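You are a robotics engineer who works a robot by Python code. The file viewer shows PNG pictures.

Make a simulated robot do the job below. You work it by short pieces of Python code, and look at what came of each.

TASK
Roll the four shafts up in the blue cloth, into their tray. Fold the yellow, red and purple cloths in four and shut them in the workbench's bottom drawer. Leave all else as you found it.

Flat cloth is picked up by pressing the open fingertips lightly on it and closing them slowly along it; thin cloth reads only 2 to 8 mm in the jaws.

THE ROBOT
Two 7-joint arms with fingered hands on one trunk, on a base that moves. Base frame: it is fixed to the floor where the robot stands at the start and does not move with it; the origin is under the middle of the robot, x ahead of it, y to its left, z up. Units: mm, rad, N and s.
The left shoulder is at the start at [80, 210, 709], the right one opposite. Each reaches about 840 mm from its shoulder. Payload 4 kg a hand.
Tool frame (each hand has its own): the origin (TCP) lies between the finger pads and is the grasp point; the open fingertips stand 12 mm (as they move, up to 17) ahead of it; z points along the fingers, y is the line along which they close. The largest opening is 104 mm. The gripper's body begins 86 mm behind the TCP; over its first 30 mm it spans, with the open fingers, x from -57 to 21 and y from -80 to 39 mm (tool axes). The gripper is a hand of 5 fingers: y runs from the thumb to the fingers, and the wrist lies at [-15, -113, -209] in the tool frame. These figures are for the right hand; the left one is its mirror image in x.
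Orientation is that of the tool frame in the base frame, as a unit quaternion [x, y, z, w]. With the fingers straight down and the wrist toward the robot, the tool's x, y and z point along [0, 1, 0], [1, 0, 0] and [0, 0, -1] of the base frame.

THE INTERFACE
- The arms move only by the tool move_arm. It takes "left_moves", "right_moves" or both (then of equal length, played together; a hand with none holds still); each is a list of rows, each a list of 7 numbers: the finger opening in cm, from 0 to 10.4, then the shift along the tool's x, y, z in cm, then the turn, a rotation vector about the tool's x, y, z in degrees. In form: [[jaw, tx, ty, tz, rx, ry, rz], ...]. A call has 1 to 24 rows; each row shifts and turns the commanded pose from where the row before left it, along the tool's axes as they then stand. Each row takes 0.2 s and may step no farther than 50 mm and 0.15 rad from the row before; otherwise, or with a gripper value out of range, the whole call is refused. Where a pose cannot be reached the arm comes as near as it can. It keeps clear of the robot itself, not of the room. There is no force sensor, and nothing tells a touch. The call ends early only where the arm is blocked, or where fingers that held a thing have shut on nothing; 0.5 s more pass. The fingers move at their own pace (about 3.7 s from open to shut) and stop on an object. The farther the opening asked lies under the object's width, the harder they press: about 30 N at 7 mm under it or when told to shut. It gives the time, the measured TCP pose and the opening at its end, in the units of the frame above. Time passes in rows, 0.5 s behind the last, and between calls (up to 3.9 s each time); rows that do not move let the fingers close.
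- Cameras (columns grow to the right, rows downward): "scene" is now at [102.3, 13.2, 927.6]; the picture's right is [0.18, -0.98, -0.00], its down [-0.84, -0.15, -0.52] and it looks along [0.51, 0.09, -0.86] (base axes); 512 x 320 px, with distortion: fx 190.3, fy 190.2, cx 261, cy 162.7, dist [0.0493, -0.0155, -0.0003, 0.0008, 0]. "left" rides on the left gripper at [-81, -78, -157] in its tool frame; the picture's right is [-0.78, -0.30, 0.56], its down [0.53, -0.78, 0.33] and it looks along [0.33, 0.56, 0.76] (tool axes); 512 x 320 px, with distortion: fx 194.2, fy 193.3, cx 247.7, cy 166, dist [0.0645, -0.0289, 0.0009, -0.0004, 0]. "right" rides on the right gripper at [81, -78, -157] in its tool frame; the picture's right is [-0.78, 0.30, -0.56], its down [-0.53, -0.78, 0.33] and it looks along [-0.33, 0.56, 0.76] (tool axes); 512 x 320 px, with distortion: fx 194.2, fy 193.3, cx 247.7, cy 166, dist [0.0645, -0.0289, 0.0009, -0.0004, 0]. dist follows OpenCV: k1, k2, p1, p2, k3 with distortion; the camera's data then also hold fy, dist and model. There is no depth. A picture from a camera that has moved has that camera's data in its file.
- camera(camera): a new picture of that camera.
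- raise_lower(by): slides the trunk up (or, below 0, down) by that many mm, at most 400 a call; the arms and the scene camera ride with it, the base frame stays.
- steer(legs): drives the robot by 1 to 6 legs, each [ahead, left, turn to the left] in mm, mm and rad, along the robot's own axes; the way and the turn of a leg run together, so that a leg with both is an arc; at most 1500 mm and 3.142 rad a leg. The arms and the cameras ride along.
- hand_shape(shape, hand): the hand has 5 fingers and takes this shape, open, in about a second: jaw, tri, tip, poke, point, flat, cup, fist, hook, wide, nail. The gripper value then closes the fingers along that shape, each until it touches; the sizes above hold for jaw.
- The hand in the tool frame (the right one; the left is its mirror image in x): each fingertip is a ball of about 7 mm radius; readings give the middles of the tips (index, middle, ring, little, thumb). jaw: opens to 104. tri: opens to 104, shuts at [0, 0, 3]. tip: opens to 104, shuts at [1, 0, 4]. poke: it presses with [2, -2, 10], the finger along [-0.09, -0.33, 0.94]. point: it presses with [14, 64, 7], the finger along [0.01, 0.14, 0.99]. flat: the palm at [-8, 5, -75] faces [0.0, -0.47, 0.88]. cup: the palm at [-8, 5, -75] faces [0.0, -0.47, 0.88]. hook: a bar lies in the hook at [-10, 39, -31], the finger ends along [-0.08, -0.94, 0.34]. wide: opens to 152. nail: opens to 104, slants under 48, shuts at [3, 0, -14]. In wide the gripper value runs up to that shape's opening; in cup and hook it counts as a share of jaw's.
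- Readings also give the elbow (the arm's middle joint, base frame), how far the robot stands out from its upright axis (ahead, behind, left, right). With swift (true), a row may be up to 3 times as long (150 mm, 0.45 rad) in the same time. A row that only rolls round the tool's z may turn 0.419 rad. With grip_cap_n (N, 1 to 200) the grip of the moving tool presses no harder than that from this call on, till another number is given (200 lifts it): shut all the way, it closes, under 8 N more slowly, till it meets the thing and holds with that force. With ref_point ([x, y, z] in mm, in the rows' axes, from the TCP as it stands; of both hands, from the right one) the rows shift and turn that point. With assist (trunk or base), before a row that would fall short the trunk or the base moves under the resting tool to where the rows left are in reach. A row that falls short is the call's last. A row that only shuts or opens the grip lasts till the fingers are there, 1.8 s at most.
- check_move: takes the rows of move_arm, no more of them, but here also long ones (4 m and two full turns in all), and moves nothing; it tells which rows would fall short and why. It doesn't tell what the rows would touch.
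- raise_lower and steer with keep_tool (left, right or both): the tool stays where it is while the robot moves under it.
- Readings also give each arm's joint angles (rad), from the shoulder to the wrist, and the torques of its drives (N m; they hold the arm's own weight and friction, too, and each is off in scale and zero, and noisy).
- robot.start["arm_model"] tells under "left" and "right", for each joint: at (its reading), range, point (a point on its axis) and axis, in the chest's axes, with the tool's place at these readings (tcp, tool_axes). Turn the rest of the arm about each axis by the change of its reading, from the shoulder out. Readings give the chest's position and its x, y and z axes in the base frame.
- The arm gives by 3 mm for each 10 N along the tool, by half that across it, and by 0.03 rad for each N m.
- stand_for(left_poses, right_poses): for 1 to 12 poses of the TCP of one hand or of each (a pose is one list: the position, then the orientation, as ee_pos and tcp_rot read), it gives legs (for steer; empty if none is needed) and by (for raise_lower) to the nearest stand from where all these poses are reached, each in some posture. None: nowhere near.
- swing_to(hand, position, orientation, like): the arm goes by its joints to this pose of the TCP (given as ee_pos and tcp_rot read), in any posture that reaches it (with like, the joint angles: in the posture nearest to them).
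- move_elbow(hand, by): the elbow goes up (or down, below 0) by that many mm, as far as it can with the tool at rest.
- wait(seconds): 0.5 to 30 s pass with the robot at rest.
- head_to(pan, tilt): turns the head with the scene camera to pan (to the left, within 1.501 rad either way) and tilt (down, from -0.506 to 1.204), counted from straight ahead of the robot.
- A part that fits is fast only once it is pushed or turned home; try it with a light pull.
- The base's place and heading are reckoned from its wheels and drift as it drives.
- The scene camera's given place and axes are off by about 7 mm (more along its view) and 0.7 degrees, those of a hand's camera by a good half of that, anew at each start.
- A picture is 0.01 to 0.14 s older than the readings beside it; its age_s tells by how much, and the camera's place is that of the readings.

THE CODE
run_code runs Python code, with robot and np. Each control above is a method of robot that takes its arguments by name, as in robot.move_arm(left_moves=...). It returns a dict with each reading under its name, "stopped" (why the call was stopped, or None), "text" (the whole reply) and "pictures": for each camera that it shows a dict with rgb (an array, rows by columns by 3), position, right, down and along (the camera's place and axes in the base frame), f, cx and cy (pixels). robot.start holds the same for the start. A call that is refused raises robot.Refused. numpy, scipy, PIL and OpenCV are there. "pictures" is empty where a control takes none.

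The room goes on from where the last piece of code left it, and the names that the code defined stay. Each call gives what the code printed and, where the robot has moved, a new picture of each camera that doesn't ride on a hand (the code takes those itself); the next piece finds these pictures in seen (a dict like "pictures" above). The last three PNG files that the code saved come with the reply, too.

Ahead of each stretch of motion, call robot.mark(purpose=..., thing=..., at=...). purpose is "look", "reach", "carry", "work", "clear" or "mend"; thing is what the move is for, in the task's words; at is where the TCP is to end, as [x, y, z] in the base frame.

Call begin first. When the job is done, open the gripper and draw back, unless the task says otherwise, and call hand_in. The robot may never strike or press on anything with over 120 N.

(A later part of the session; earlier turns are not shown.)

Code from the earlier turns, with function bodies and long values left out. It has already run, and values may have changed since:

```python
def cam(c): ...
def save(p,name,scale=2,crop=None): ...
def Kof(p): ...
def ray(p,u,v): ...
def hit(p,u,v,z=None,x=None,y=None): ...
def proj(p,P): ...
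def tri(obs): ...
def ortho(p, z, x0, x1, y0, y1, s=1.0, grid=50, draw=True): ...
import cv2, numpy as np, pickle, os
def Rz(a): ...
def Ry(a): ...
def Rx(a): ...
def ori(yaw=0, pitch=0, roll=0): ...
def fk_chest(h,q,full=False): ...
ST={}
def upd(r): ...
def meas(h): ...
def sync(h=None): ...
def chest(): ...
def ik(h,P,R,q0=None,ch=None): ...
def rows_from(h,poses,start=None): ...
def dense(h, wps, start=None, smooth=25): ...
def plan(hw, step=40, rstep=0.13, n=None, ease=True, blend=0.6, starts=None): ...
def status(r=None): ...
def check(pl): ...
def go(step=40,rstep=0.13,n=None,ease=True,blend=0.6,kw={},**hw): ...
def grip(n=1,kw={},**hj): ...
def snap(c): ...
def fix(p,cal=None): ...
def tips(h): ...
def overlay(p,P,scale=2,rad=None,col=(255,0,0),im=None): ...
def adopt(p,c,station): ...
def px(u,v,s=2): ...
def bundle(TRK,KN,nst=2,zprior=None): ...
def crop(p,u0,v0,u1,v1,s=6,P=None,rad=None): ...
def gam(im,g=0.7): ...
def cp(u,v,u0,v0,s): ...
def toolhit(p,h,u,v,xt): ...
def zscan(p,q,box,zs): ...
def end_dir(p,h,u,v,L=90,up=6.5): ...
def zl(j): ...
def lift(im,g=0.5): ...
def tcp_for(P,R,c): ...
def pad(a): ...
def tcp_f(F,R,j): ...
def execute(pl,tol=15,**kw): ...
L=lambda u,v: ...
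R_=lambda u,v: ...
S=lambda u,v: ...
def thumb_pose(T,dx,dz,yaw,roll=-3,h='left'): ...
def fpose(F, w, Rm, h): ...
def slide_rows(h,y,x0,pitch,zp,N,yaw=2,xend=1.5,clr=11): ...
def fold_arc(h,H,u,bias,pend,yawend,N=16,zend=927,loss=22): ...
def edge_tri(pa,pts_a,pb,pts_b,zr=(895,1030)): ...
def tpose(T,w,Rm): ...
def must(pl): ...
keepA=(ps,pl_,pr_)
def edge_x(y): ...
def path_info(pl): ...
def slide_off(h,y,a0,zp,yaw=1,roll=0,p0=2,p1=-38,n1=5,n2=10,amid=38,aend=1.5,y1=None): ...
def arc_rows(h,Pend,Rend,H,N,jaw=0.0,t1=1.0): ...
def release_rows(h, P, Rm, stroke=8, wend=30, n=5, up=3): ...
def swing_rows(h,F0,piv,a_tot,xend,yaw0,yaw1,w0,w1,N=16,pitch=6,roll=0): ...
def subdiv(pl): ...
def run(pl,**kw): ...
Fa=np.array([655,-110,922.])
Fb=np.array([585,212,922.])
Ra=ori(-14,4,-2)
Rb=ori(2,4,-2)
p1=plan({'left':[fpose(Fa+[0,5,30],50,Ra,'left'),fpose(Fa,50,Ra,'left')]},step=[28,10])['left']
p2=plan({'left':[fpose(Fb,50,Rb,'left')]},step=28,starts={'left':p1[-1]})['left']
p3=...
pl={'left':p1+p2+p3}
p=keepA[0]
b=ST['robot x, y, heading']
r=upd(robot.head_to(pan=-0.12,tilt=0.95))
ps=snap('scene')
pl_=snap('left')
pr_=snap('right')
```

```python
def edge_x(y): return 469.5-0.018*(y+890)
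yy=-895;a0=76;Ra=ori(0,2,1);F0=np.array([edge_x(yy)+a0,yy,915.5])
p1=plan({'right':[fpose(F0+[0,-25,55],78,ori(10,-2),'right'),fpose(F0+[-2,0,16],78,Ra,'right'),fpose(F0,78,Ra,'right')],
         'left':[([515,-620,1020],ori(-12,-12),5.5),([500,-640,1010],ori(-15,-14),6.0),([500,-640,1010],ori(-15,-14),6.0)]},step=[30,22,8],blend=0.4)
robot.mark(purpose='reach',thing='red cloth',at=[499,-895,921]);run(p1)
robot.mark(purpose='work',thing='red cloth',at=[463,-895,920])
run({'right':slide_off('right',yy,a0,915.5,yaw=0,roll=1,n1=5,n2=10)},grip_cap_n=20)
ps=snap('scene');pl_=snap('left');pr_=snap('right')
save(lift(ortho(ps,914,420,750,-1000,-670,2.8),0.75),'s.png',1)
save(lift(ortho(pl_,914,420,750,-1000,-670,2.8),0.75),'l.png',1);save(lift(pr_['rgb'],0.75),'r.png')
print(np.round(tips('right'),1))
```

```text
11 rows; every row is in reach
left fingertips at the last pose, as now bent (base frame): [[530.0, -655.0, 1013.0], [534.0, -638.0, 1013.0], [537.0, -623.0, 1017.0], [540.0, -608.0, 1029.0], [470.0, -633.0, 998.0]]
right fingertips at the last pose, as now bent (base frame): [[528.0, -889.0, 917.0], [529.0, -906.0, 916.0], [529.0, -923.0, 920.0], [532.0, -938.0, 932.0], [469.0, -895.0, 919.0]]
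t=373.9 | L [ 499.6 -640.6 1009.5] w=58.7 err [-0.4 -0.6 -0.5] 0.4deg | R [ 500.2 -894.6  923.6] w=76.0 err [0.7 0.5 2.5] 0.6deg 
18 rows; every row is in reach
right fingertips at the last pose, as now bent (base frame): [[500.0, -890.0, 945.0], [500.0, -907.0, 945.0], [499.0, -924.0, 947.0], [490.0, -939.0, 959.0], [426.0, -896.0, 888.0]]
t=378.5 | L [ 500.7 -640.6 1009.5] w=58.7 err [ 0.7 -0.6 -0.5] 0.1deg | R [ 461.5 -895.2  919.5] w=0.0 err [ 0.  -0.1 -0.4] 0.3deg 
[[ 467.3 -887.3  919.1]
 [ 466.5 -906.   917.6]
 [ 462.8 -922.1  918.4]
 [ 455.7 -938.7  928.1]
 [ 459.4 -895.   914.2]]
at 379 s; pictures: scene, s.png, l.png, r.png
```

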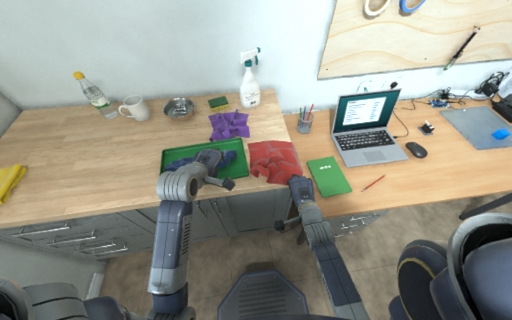

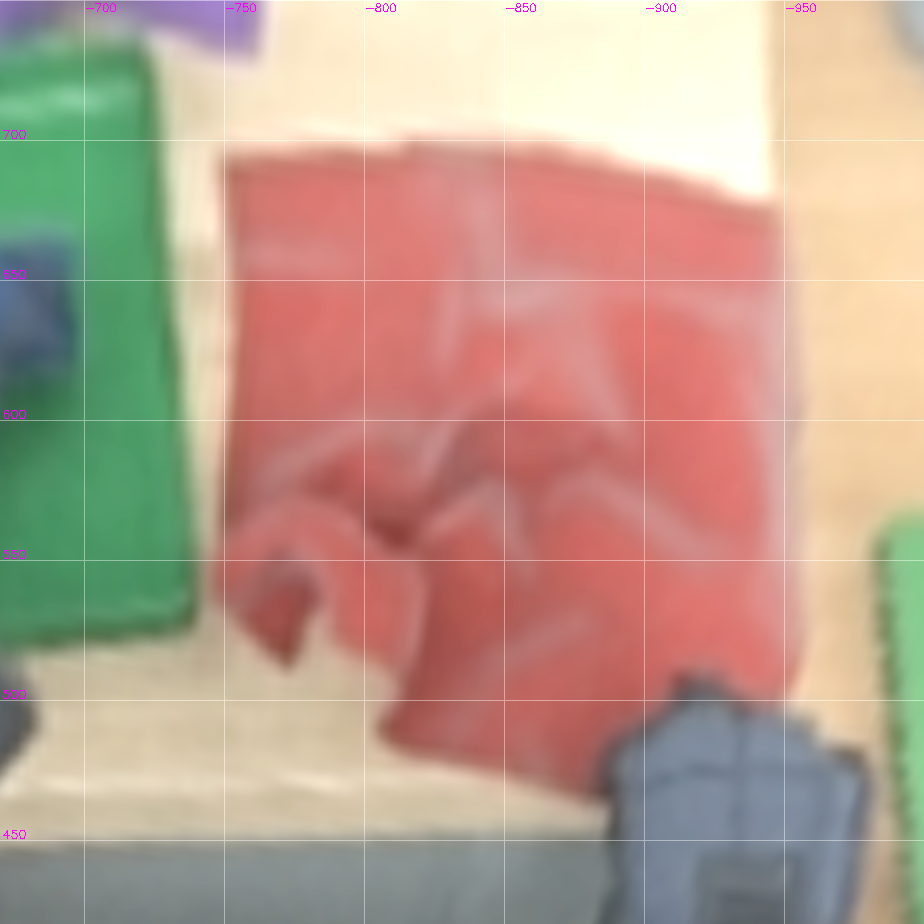

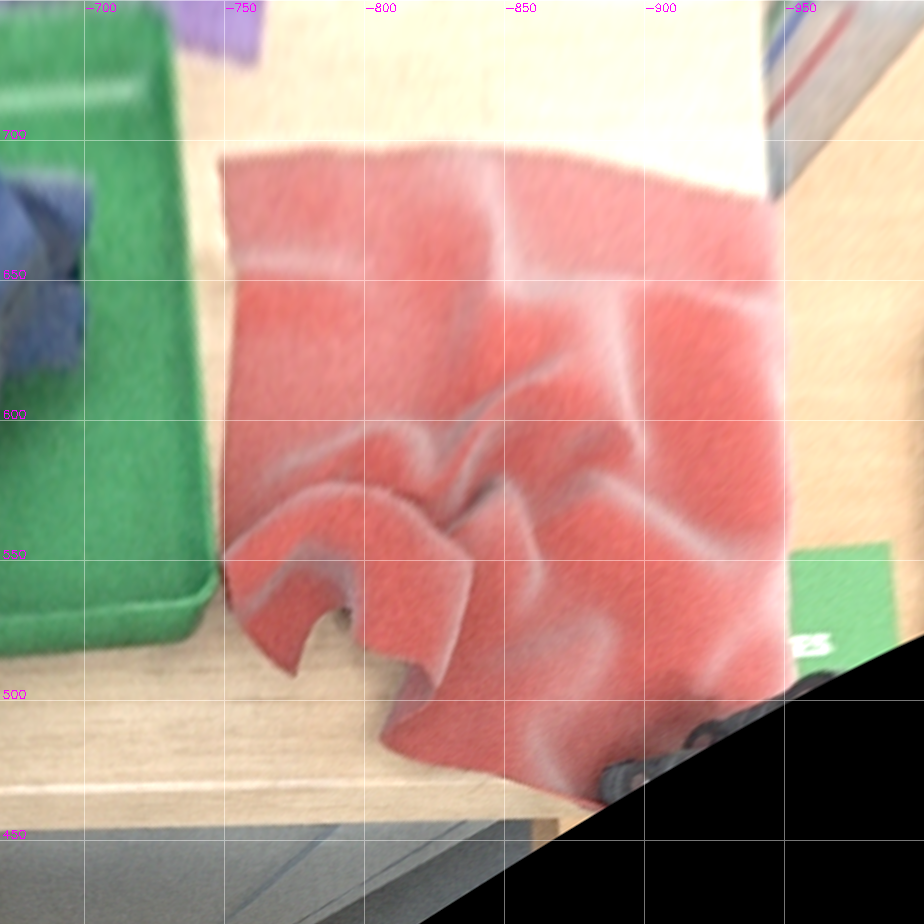

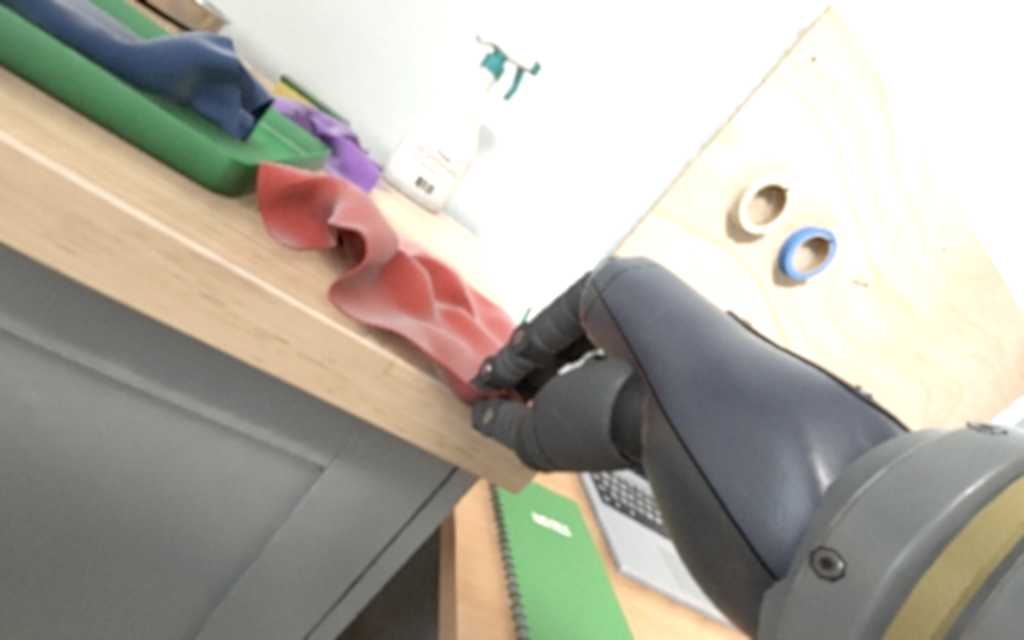

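```python
Rr=ori(8,-36,0)
pl=plan({'right':[([458,-925,932],Rr,0),([455,-1000,934],Rr,0)],'left':[([495,-665,1003],ori(-12,-12),6.5),([490,-715,985],ori(-6,-6),7.0)]},step=18)
run(pl)
ps=snap('scene');pl_=snap('left');pr_=snap('right')
save(lift(ortho(ps,914,420,750,-1050,-670,2.5),0.75),'s.png',1)
save(lift(ortho(pl_,914,420,750,-1050,-670,2.5),0.75),'l.png',1);save(lift(pr_['rgb'],0.75),'r.png')
```

```text
7 rows; every row is in reach
left fingertips at the last pose, as now bent (base frame): [[526.0, -725.0, 984.0], [528.0, -709.0, 984.0], [530.0, -693.0, 988.0], [533.0, -678.0, 1000.0], [453.0, -712.0, 977.0]]
right fingertips at the last pose, as now bent (base frame): [[459.0, -992.0, 933.0], [461.0, -1011.0, 932.0], [459.0, -1027.0, 933.0], [455.0, -1044.0, 944.0], [453.0, -1001.0, 928.0]]
t=381.3 | L [ 490.5 -715.5  983.9] w=68.8 err [ 0.5 -0.5 -1.1] 0.2deg | R [  454.6 -1000.7   933.8] w=0.0 err [-0.4 -0.7 -0.2] 0.3deg
at 382 s; pictures: scene, s.png, l.png, r.png
```

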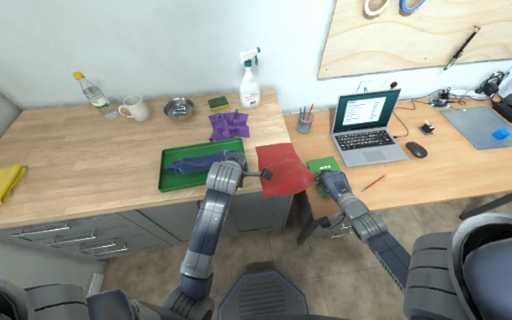

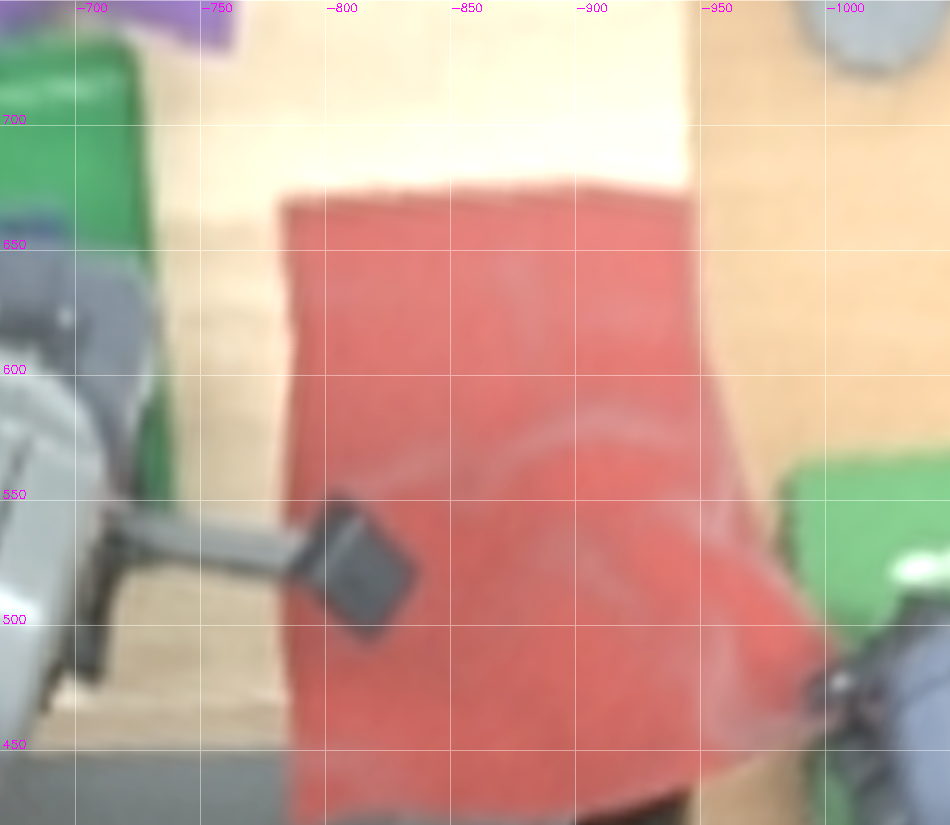

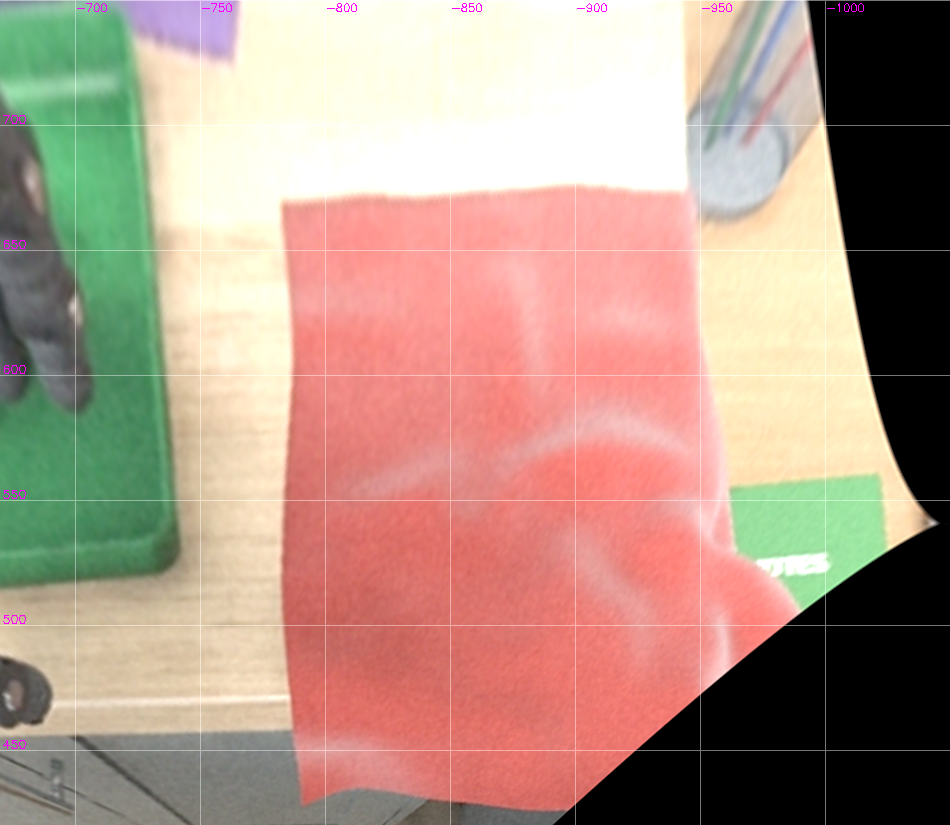

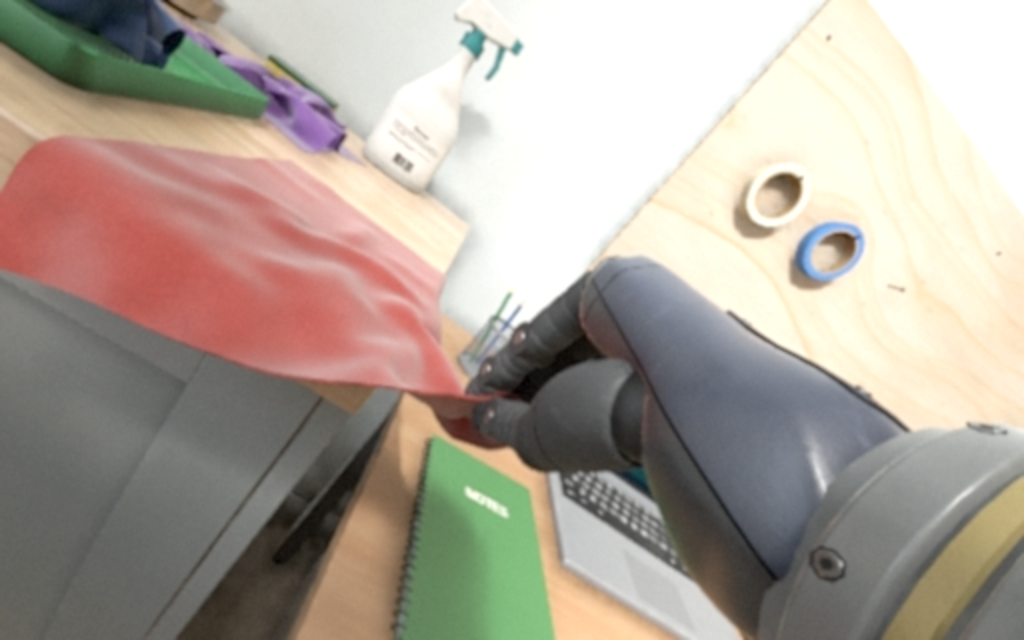

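```python
save(lift(pl_['rgb'],0.8),'l.png');save(lift(crop(ps,240,130,340,220,9),0.75),'s.png',1)
X=np.array([429,-790.5,914.]);uvl=proj(pl_,X)[0];print(uvl)
```

```text
[378.349 231.712]
at 382 s; pictures: l.png, s.png
```

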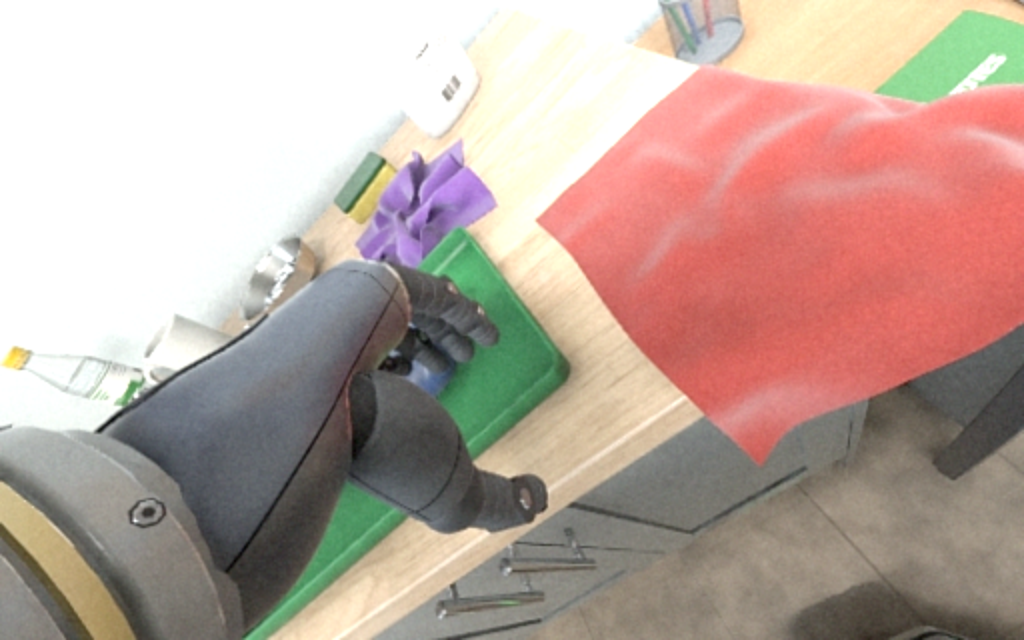

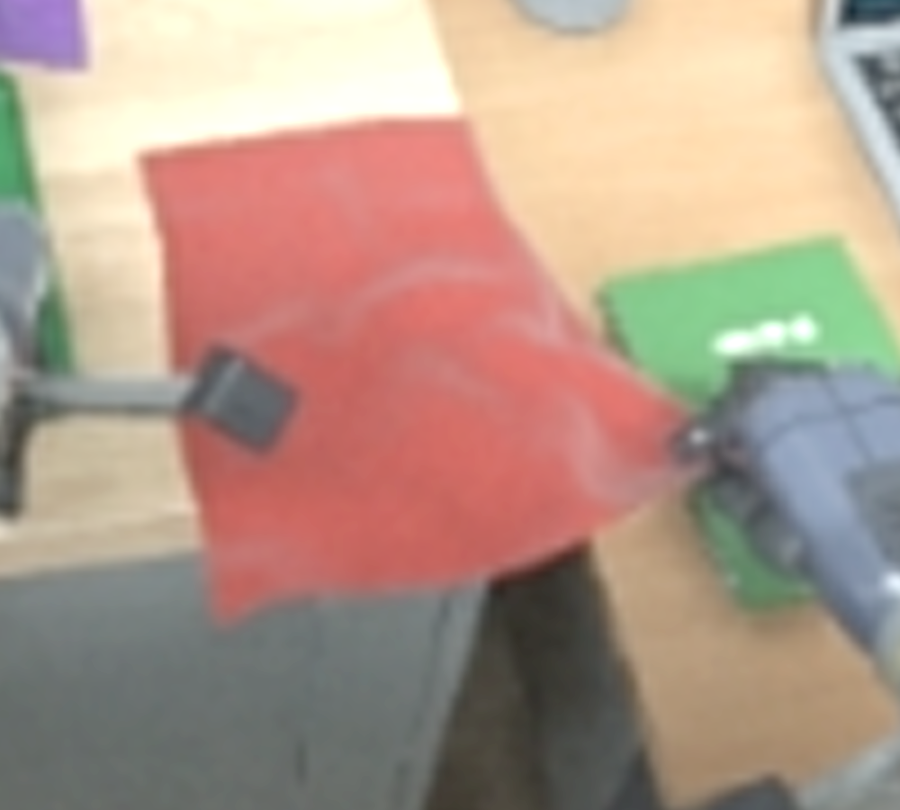

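```python
print(tri([(pl_,*px(761,466)),(ps,*cp(222,627,240,130,9))]))
A=[px(*q) for q in [(790,432),(850,405),(920,378),(1000,338)]]
Sx=[cp(*q,240,130,9) for q in [(222,627),(280,598),(400,592),(500,572),(600,528),(690,465)]]
B=[px(*q) for q in [(0,268),(100,310),(200,352),(300,380),(470,398)]]
print(*edge_tri(pl_,A,ps,Sx,(820,940)),sep='\n');print(*edge_tri(pl_,A,pr_,B,(820,940)),sep='\n')
print([np.round(hit(pl_,*px(*q),z=909),1) for q in [(688,400),(560,495),(400,620)]])
```

```text
(array([ 435.736, -791.916,  868.644]), array([0.2, 0.2]))
(array([ 441.7, -814.2,  874.5]), 0.0)
(array([ 437.6, -841.3,  883. ]), 0.1)
(array([ 431.9, -866.8,  891. ]), 0.0)
(array([ 427.2, -891.7,  905.5]), 0.0)
(array([ 443. , -814.8,  868.5]), 0.3)
(array([ 438.7, -842.5,  877.5]), 0.3)
(array([ 432.6, -868.1,  887. ]), 0.3)
(array([ 428.6, -895.7,  897. ]), 0.2)
[array([ 470.5, -785.3,  909. ]), array([ 464.2, -694.9,  909. ]), array([ 453.5, -556. ,  909. ])]
at 382 s; pictures: none, as the robot has not moved
```

```python
Rp=ori(-4,-45,0);yy=-827
Rr=ori(16,-36,0)
pa=plan({'left':[([455,-775,965],ori(-5,-25),8.2),tpose([412,yy+2,870],86,Rp),tpose([422,yy,853],86,Rp),tpose([459,yy,853],86,Rp)],
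         'right':[([455,-1003,934],ori(12,-36),0)]+[([455,-1006,934],Rr,0)]*3},step=[30,28,14,11],blend=0.35)
pb=[tpose([x,yy,z],w,Rp) for x,z,w in [(458.5,857,81),(458,861,76),(457.5,865,70),(457,869,65),(456,873,59),(455,877,54),(454,881,48),(452.5,885,42),(451,889,36),(449.5,893,30),(448,897,24),(447,900,18),(446,903,12)]]
pb+=[(tpose([445.5,yy,905],6,Rp)[0],Rp,0.0)]+[(tpose([445,yy,z],0,Rp)[0],Rp,0.0) for z in (908,910,912)]
pl={'left':pa['left']+pb,'right':pa['right']+[pa['right'][-1]]*len(pb)};path_info(pl);must(subdiv(pl))
robot.mark(purpose='reach',thing='red cloth',at=[454,-827,920]);run(pa)
ps=snap('scene');pl_=snap('left');pr_=snap('right')
save(lift(pl_['rgb'],0.8),'l.png');save(lift(pr_['rgb'],0.75),'r.png');print(np.round(tips('left'),1))
```

```text
left elbow y [-564. -507.] wrist y [-798. -696.] wrist x [222. 340.] [-1.41  0.06  0.29  1.32 -1.54 -1.05  1.72]
right elbow y [-1154. -1100.] wrist y [-1080. -1048.] wrist x [245. 253.] [-1.13 -0.86  0.81  1.74  0.21  0.12  0.42]
29 rows; every row is in reach
left fingertips at the last pose, as now bent (base frame): [[480.0, -837.0, 946.0], [482.0, -819.0, 947.0], [480.0, -803.0, 950.0], [474.0, -788.0, 960.0], [421.0, -826.0, 887.0]]
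right fingertips at the last pose, as now bent (base frame): [[457.0, -997.0, 932.0], [463.0, -1017.0, 932.0], [463.0, -1032.0, 933.0], [461.0, -1050.0, 944.0], [453.0, -1007.0, 929.0]]
12 rows; every row is in reach
left fingertips at the last pose, as now bent (base frame): [[524.0, -839.0, 918.0], [526.0, -821.0, 918.0], [525.0, -805.0, 921.0], [518.0, -790.0, 932.0], [465.0, -828.0, 859.0]]
right fingertips at the last pose, as now bent (base frame): [[457.0, -998.0, 932.0], [463.0, -1017.0, 932.0], [463.0, -1032.0, 933.0], [461.0, -1050.0, 944.0], [453.0, -1007.0, 929.0]]
t=384.5 | L [ 493.4 -830.2  891.7] w=85.0 err [ 0.5 -0.8 -0.1] 0.1deg | R [  454.8 -1006.8   933.1] w=0.0 err [-0.2 -0.8 -0.9] 0.2deg 
[[ 530.2 -838.9  923.9]
 [ 532.6 -821.5  923.6]
 [ 530.6 -804.3  926.9]
 [ 520.3 -788.7  937.9]
 [ 460.3 -827.9  854.4]]
at 384 s; pictures: scene, l.png, r.png
```

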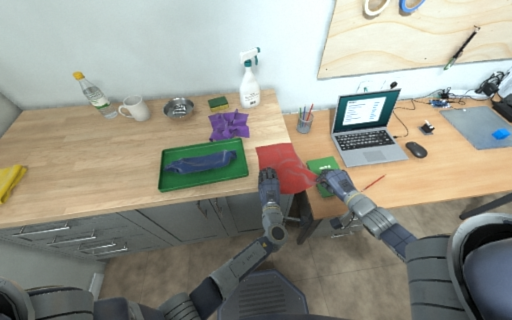

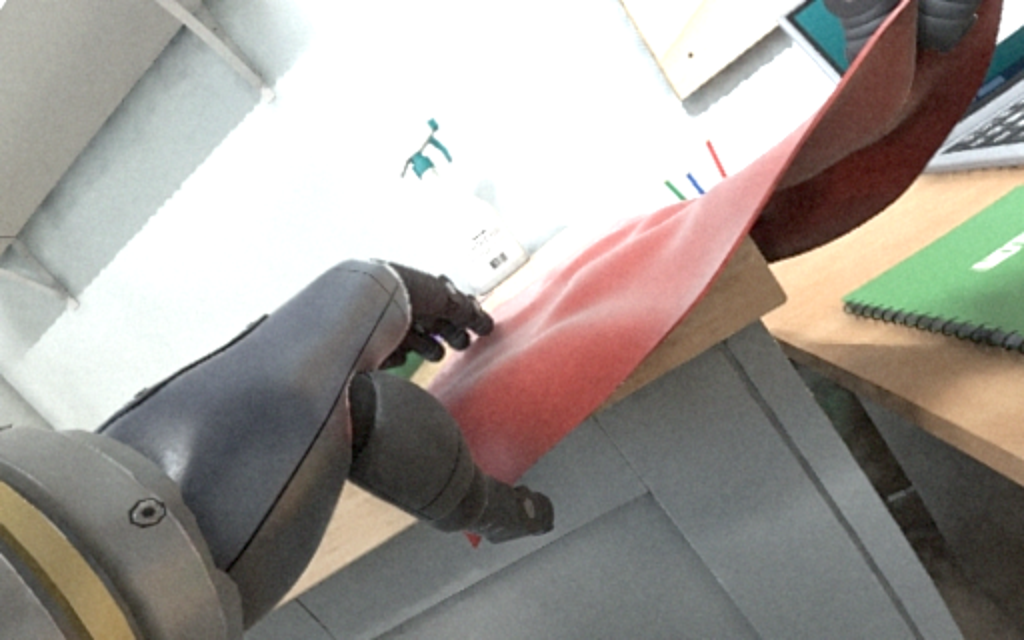

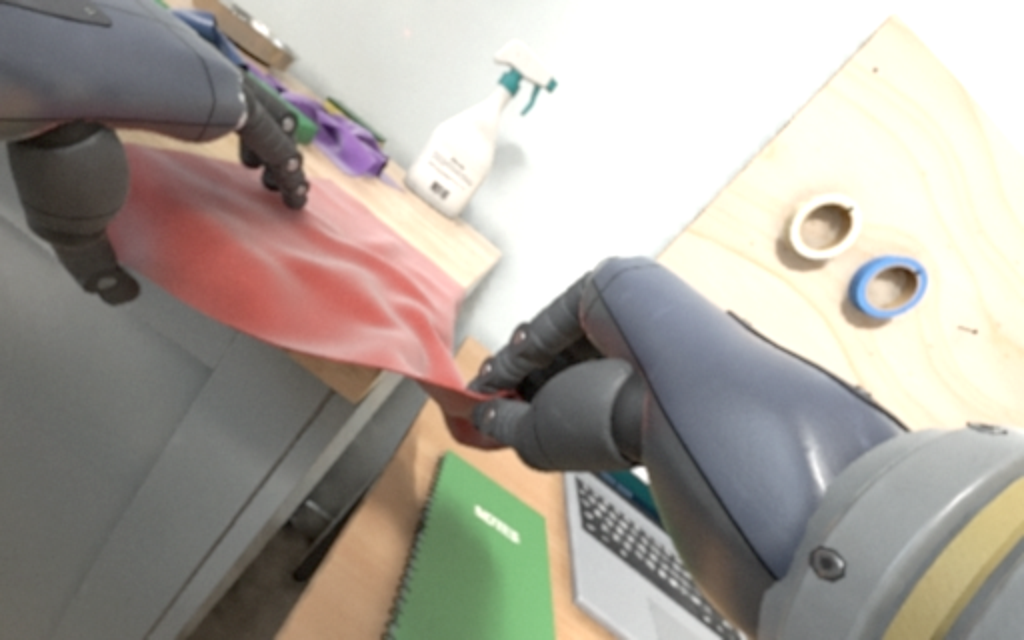

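```python
run({'left':pb},grip_cap_n=20)
ps=snap('scene');pl_=snap('left');pr_=snap('right')
save(lift(crop(ps,240,130,340,220,9),0.75),'s.png',1);save(lift(pl_['rgb'],0.8),'l.png');save(lift(pr_['rgb'],0.75),'r.png');print(np.round(tips('left'),1))
```

```text
17 rows; every row is in reach
left fingertips at the last pose, as now bent (base frame): [[486.0, -836.0, 952.0], [488.0, -819.0, 953.0], [486.0, -802.0, 956.0], [476.0, -787.0, 967.0], [416.0, -826.0, 883.0]]
t=388.3 | L [ 449.  -828.   920.2] w=0.0 err [ 0.4 -0.7 -0.2] 0.1deg | R [  455.  -1006.9   933.2] w=0.0 err [ 0.  -0.9 -0.8] 0.2deg 
[[ 453.1 -835.7  919.7]
 [ 453.9 -818.2  918.4]
 [ 451.9 -801.3  919.2]
 [ 444.9 -785.4  930.1]
 [ 445.4 -826.6  911. ]]
at 388 s; pictures: scene, s.png, l.png, r.png
```

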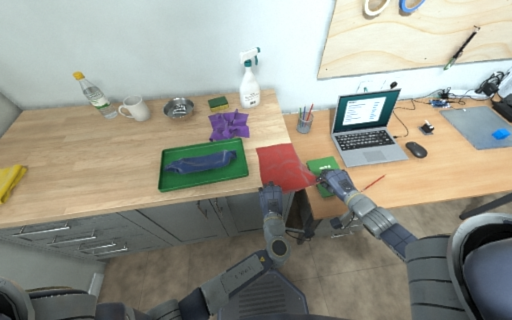

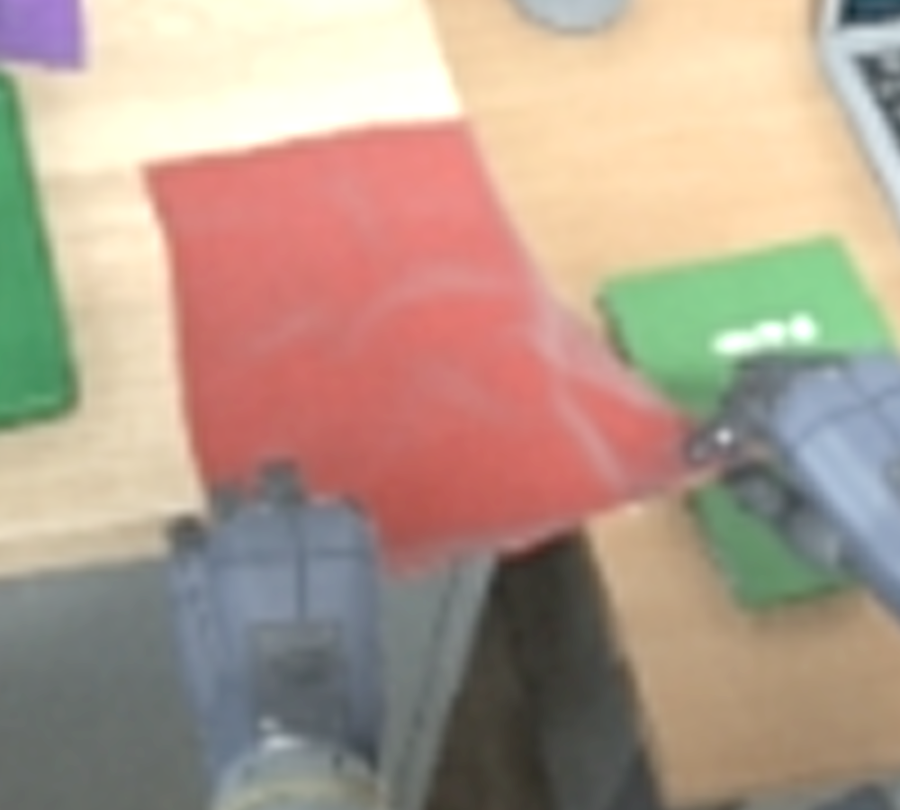

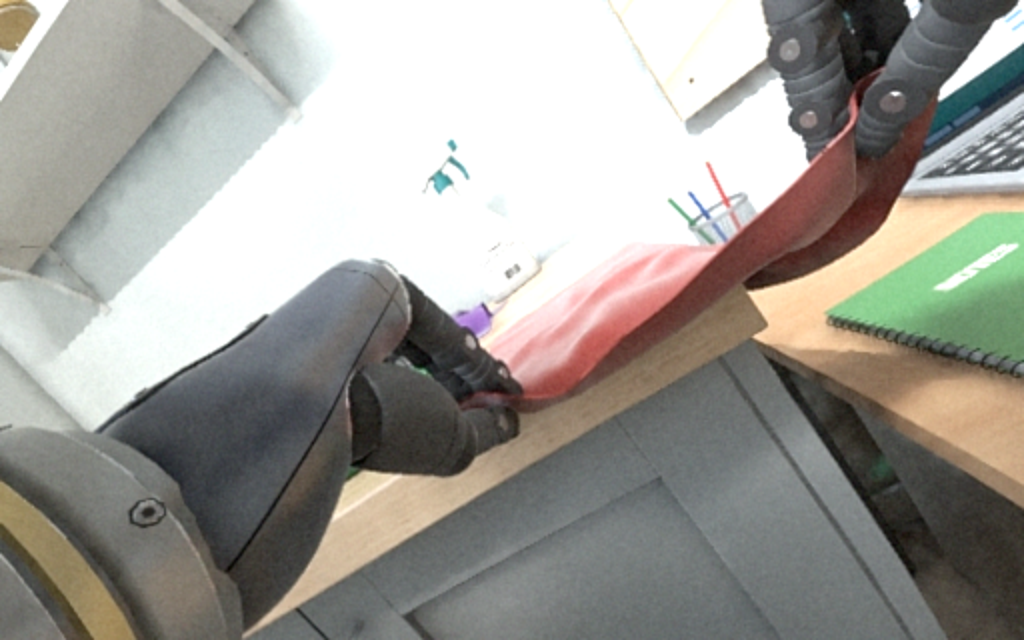

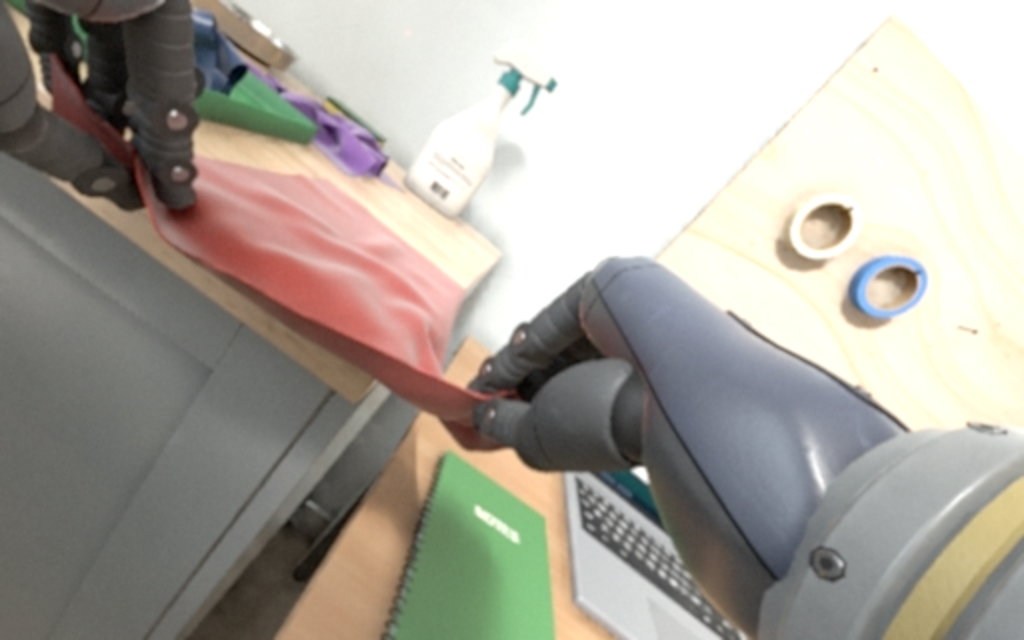

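```python
robot.mark(purpose='carry',thing='red cloth',at=[640,-70,1215])
RL=ori(-8,-36,0);RR=ori(8,-36,0)
pl=plan({'left':[([475,-812,1010],ori(-6,-42),0),([540,-745,1150],RL,0),([580,-690,1225],RL,0)],
         'right':[([478,-1000,1015],ori(12,-36),0),([541,-937,1150],RR,0),([580,-883,1225],RR,0)]},step=32)
path_info(pl);run(pl)
ps=snap('scene');pl_=snap('left');pr_=snap('right')
save(ps,'s.png');save(lift(pl_['rgb'],0.8),'l.png');save(lift(pr_['rgb'],0.75),'r.png')
```

```text
left elbow y [-654. -521.] wrist y [-793. -645.] wrist x [227. 369.] [-0.81  0.63  0.49  1.99 -0.35 -1.24 -0.08]
right elbow y [-1215. -1147.] wrist y [-1076.  -984.] wrist x [255. 330.] [-1.84 -1.12  1.62  2.19  0.32 -0.76  0.91]
13 rows; every row is in reach
left fingertips at the last pose, as now bent (base frame): [[583.0, -698.0, 1223.0], [585.0, -681.0, 1222.0], [585.0, -664.0, 1224.0], [581.0, -648.0, 1236.0], [575.0, -689.0, 1216.0]]
right fingertips at the last pose, as now bent (base frame): [[583.0, -875.0, 1223.0], [586.0, -895.0, 1223.0], [584.0, -910.0, 1224.0], [579.0, -927.0, 1235.0], [578.0, -885.0, 1220.0]]
t=392.5 | L [ 581.  -689.6 1225. ] w=0.0 err [1.  0.4 0. ] 0.3deg | R [ 579.6 -881.9 1225. ] w=0.0 err [-0.4  1.1  0. ] 0.1deg
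at 394 s; pictures: scene, s.png, l.png, r.png
```

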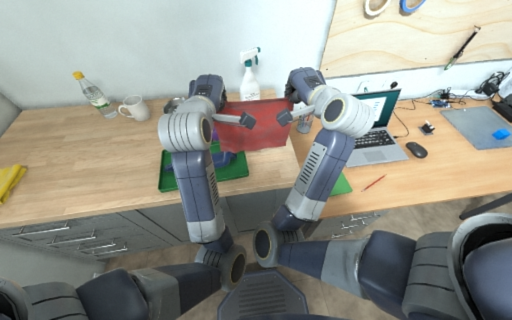

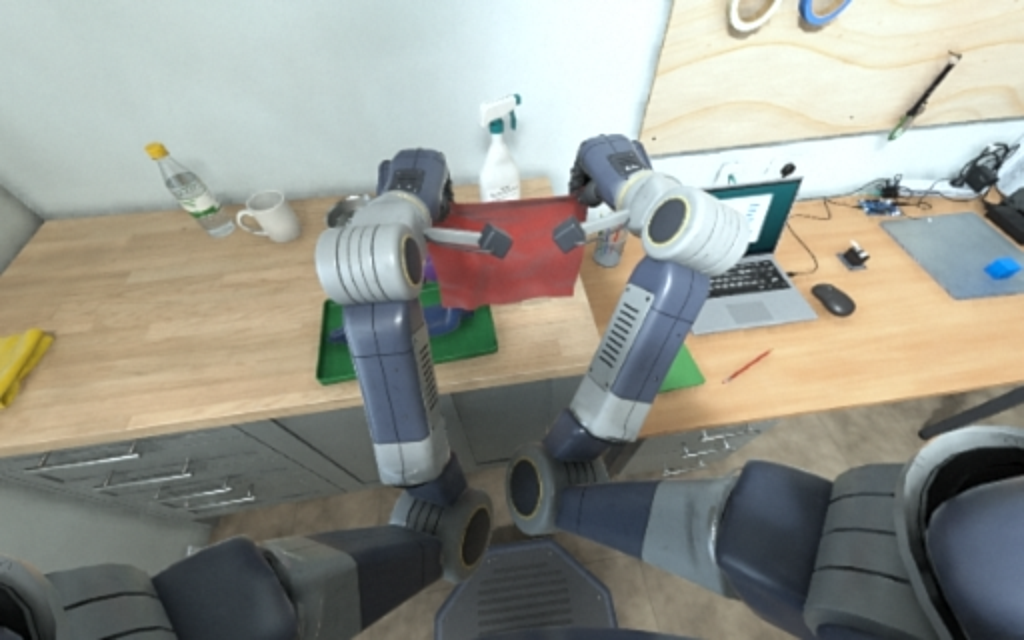

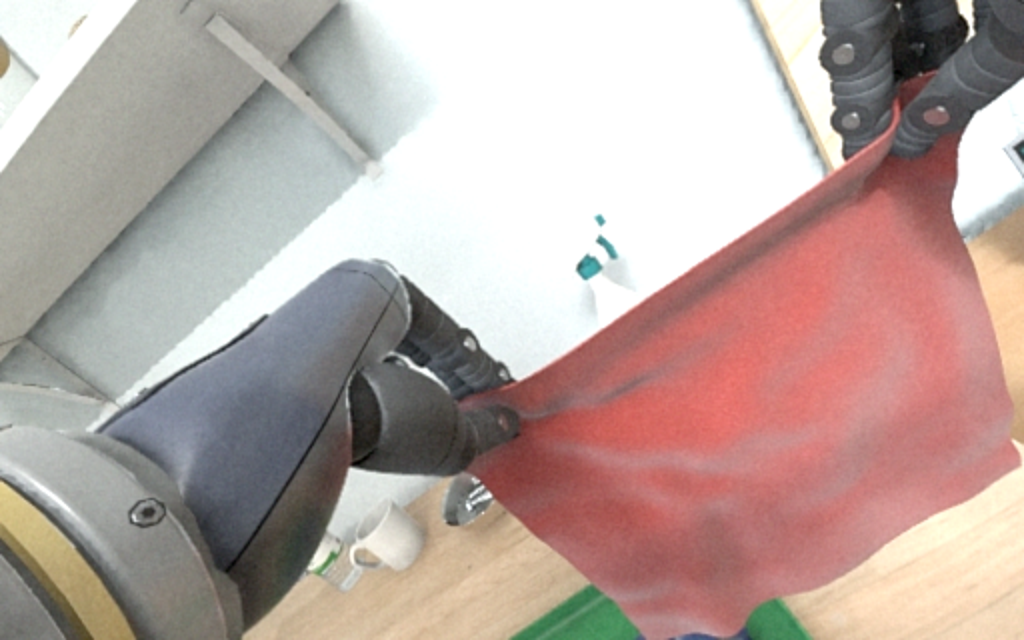

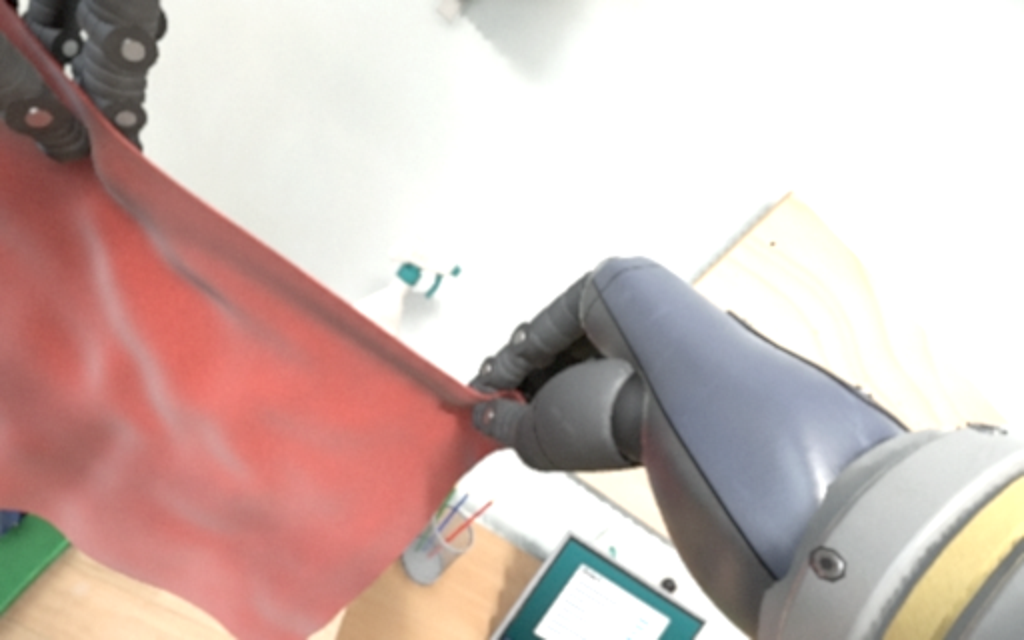

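```python
print('low right',tri([(pl_,*px(1019,461)),(ps,*px(573,294))]))
b=ST['robot x, y, heading']
d=Rz(-np.degrees(b[2]))@np.array([25-b[0],-150-b[1],0])
r=upd(robot.steer(legs=[[float(d[0]),float(d[1]),-b[2]]]));print(ST['robot x, y, heading'])
r=upd(robot.head_to(pan=0,tilt=0.95));sync();status(r)
ps=snap('scene');pl_=snap('left');pr_=snap('right')
save(ps,'s.png');save(lift(pl_['rgb'],0.8),'l.png');save(ortho(ps,910,400,900,-450,350,1.2),'r.png',1)
```

```text
low right (array([ 613.377, -907.463,  963.916]), array([3.3, 3.3]))
[18.8, -149.4, -0.0]
t=401.0 | L [ 579.   -95.4 1224.9] w=0.0 err [0. 0. 0.] 0.0deg | R [ 580.9 -287.8 1224.7] w=0.0 err [0. 0. 0.] 0.0deg
at 401 s; pictures: scene, s.png, l.png, r.png
```

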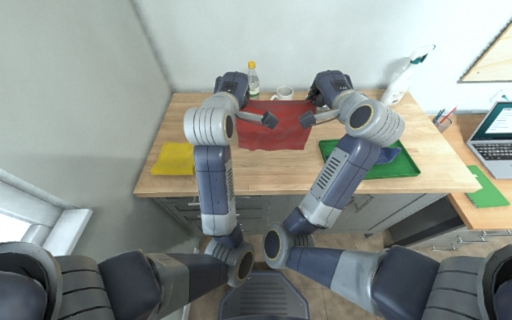

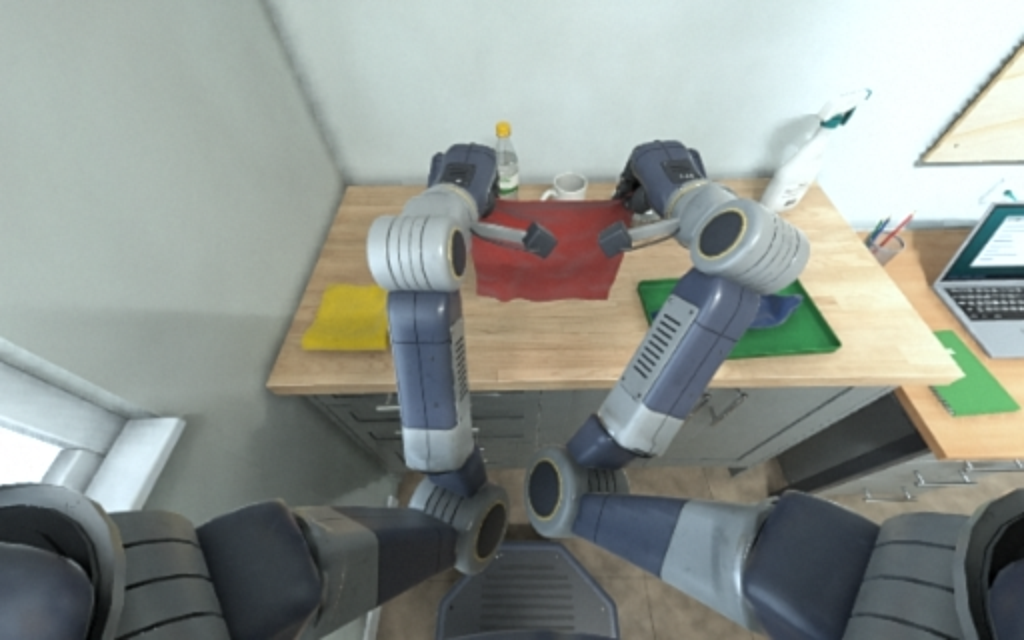

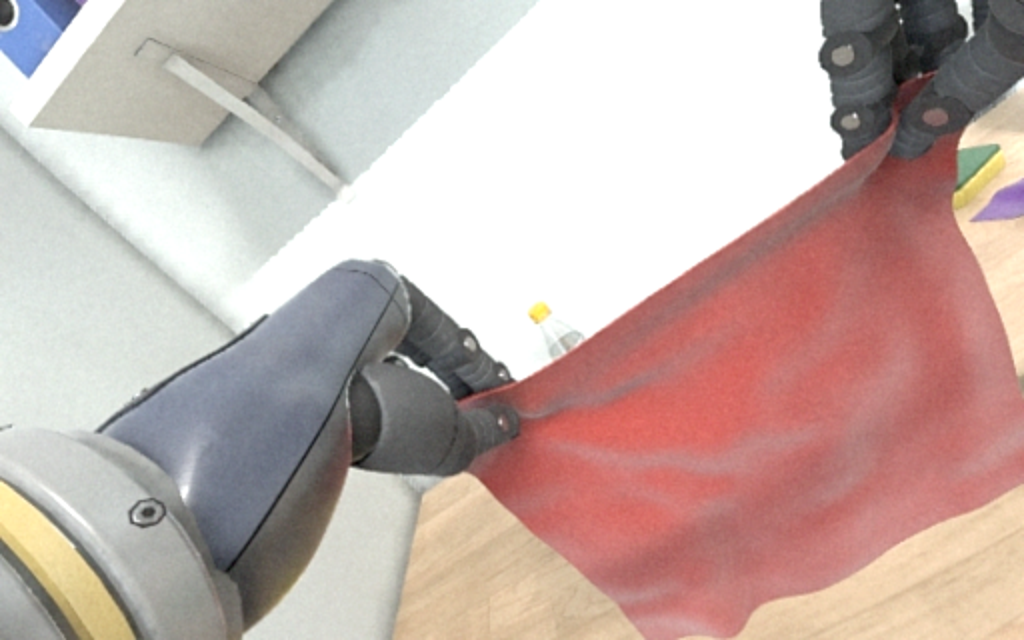

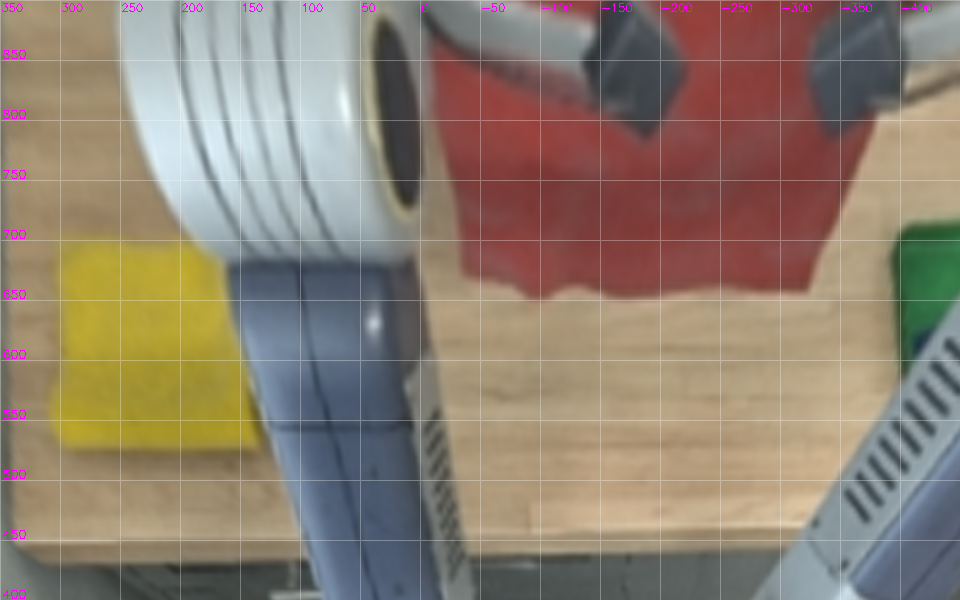

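```python
robot.mark(purpose='work',thing='red cloth',at=[560,-60,1005])
yl,yr=-60,-252
RL=ori(-6,-42,0);RR=ori(6,-42,0)
wp=[(700,1215),(778,1195),(765,1172),(560,1005)]
pl=plan({'left':[([x,yl,z],RL,0) for x,z in wp],'right':[([x,yr,z],RR,0) for x,z in wp]},step=[30,22,15,24],blend=0.6)
run(pl)
ps=snap('scene');pl_=snap('left');pr_=snap('right')
save(lift(ortho(ps,912,480,860,-380,60,2.1),0.8),'s.png',1);save(lift(pl_['rgb'],0.8),'l.png');save(lift(ortho(pr_,912,480,860,-380,60,2.1),0.8),'r.png',1)
```

```text
22 rows; every row is in reach
left fingertips at the last pose, as now bent (base frame): [[563.0, -68.0, 1004.0], [565.0, -52.0, 1002.0], [563.0, -33.0, 1004.0], [557.0, -18.0, 1015.0], [556.0, -59.0, 996.0]]
right fingertips at the last pose, as now bent (base frame): [[564.0, -244.0, 1004.0], [566.0, -264.0, 1004.0], [563.0, -279.0, 1004.0], [557.0, -296.0, 1015.0], [559.0, -252.0, 1000.0]]
t=405.9 | L [ 559.   -59.9 1005.4] w=0.0 err [-1.   0.1  0.4] 0.1deg | R [ 559.5 -251.6 1005.6] w=0.0 err [-0.5  0.4  0.6] 0.2deg
at 406 s; pictures: scene, s.png, l.png, r.png
```

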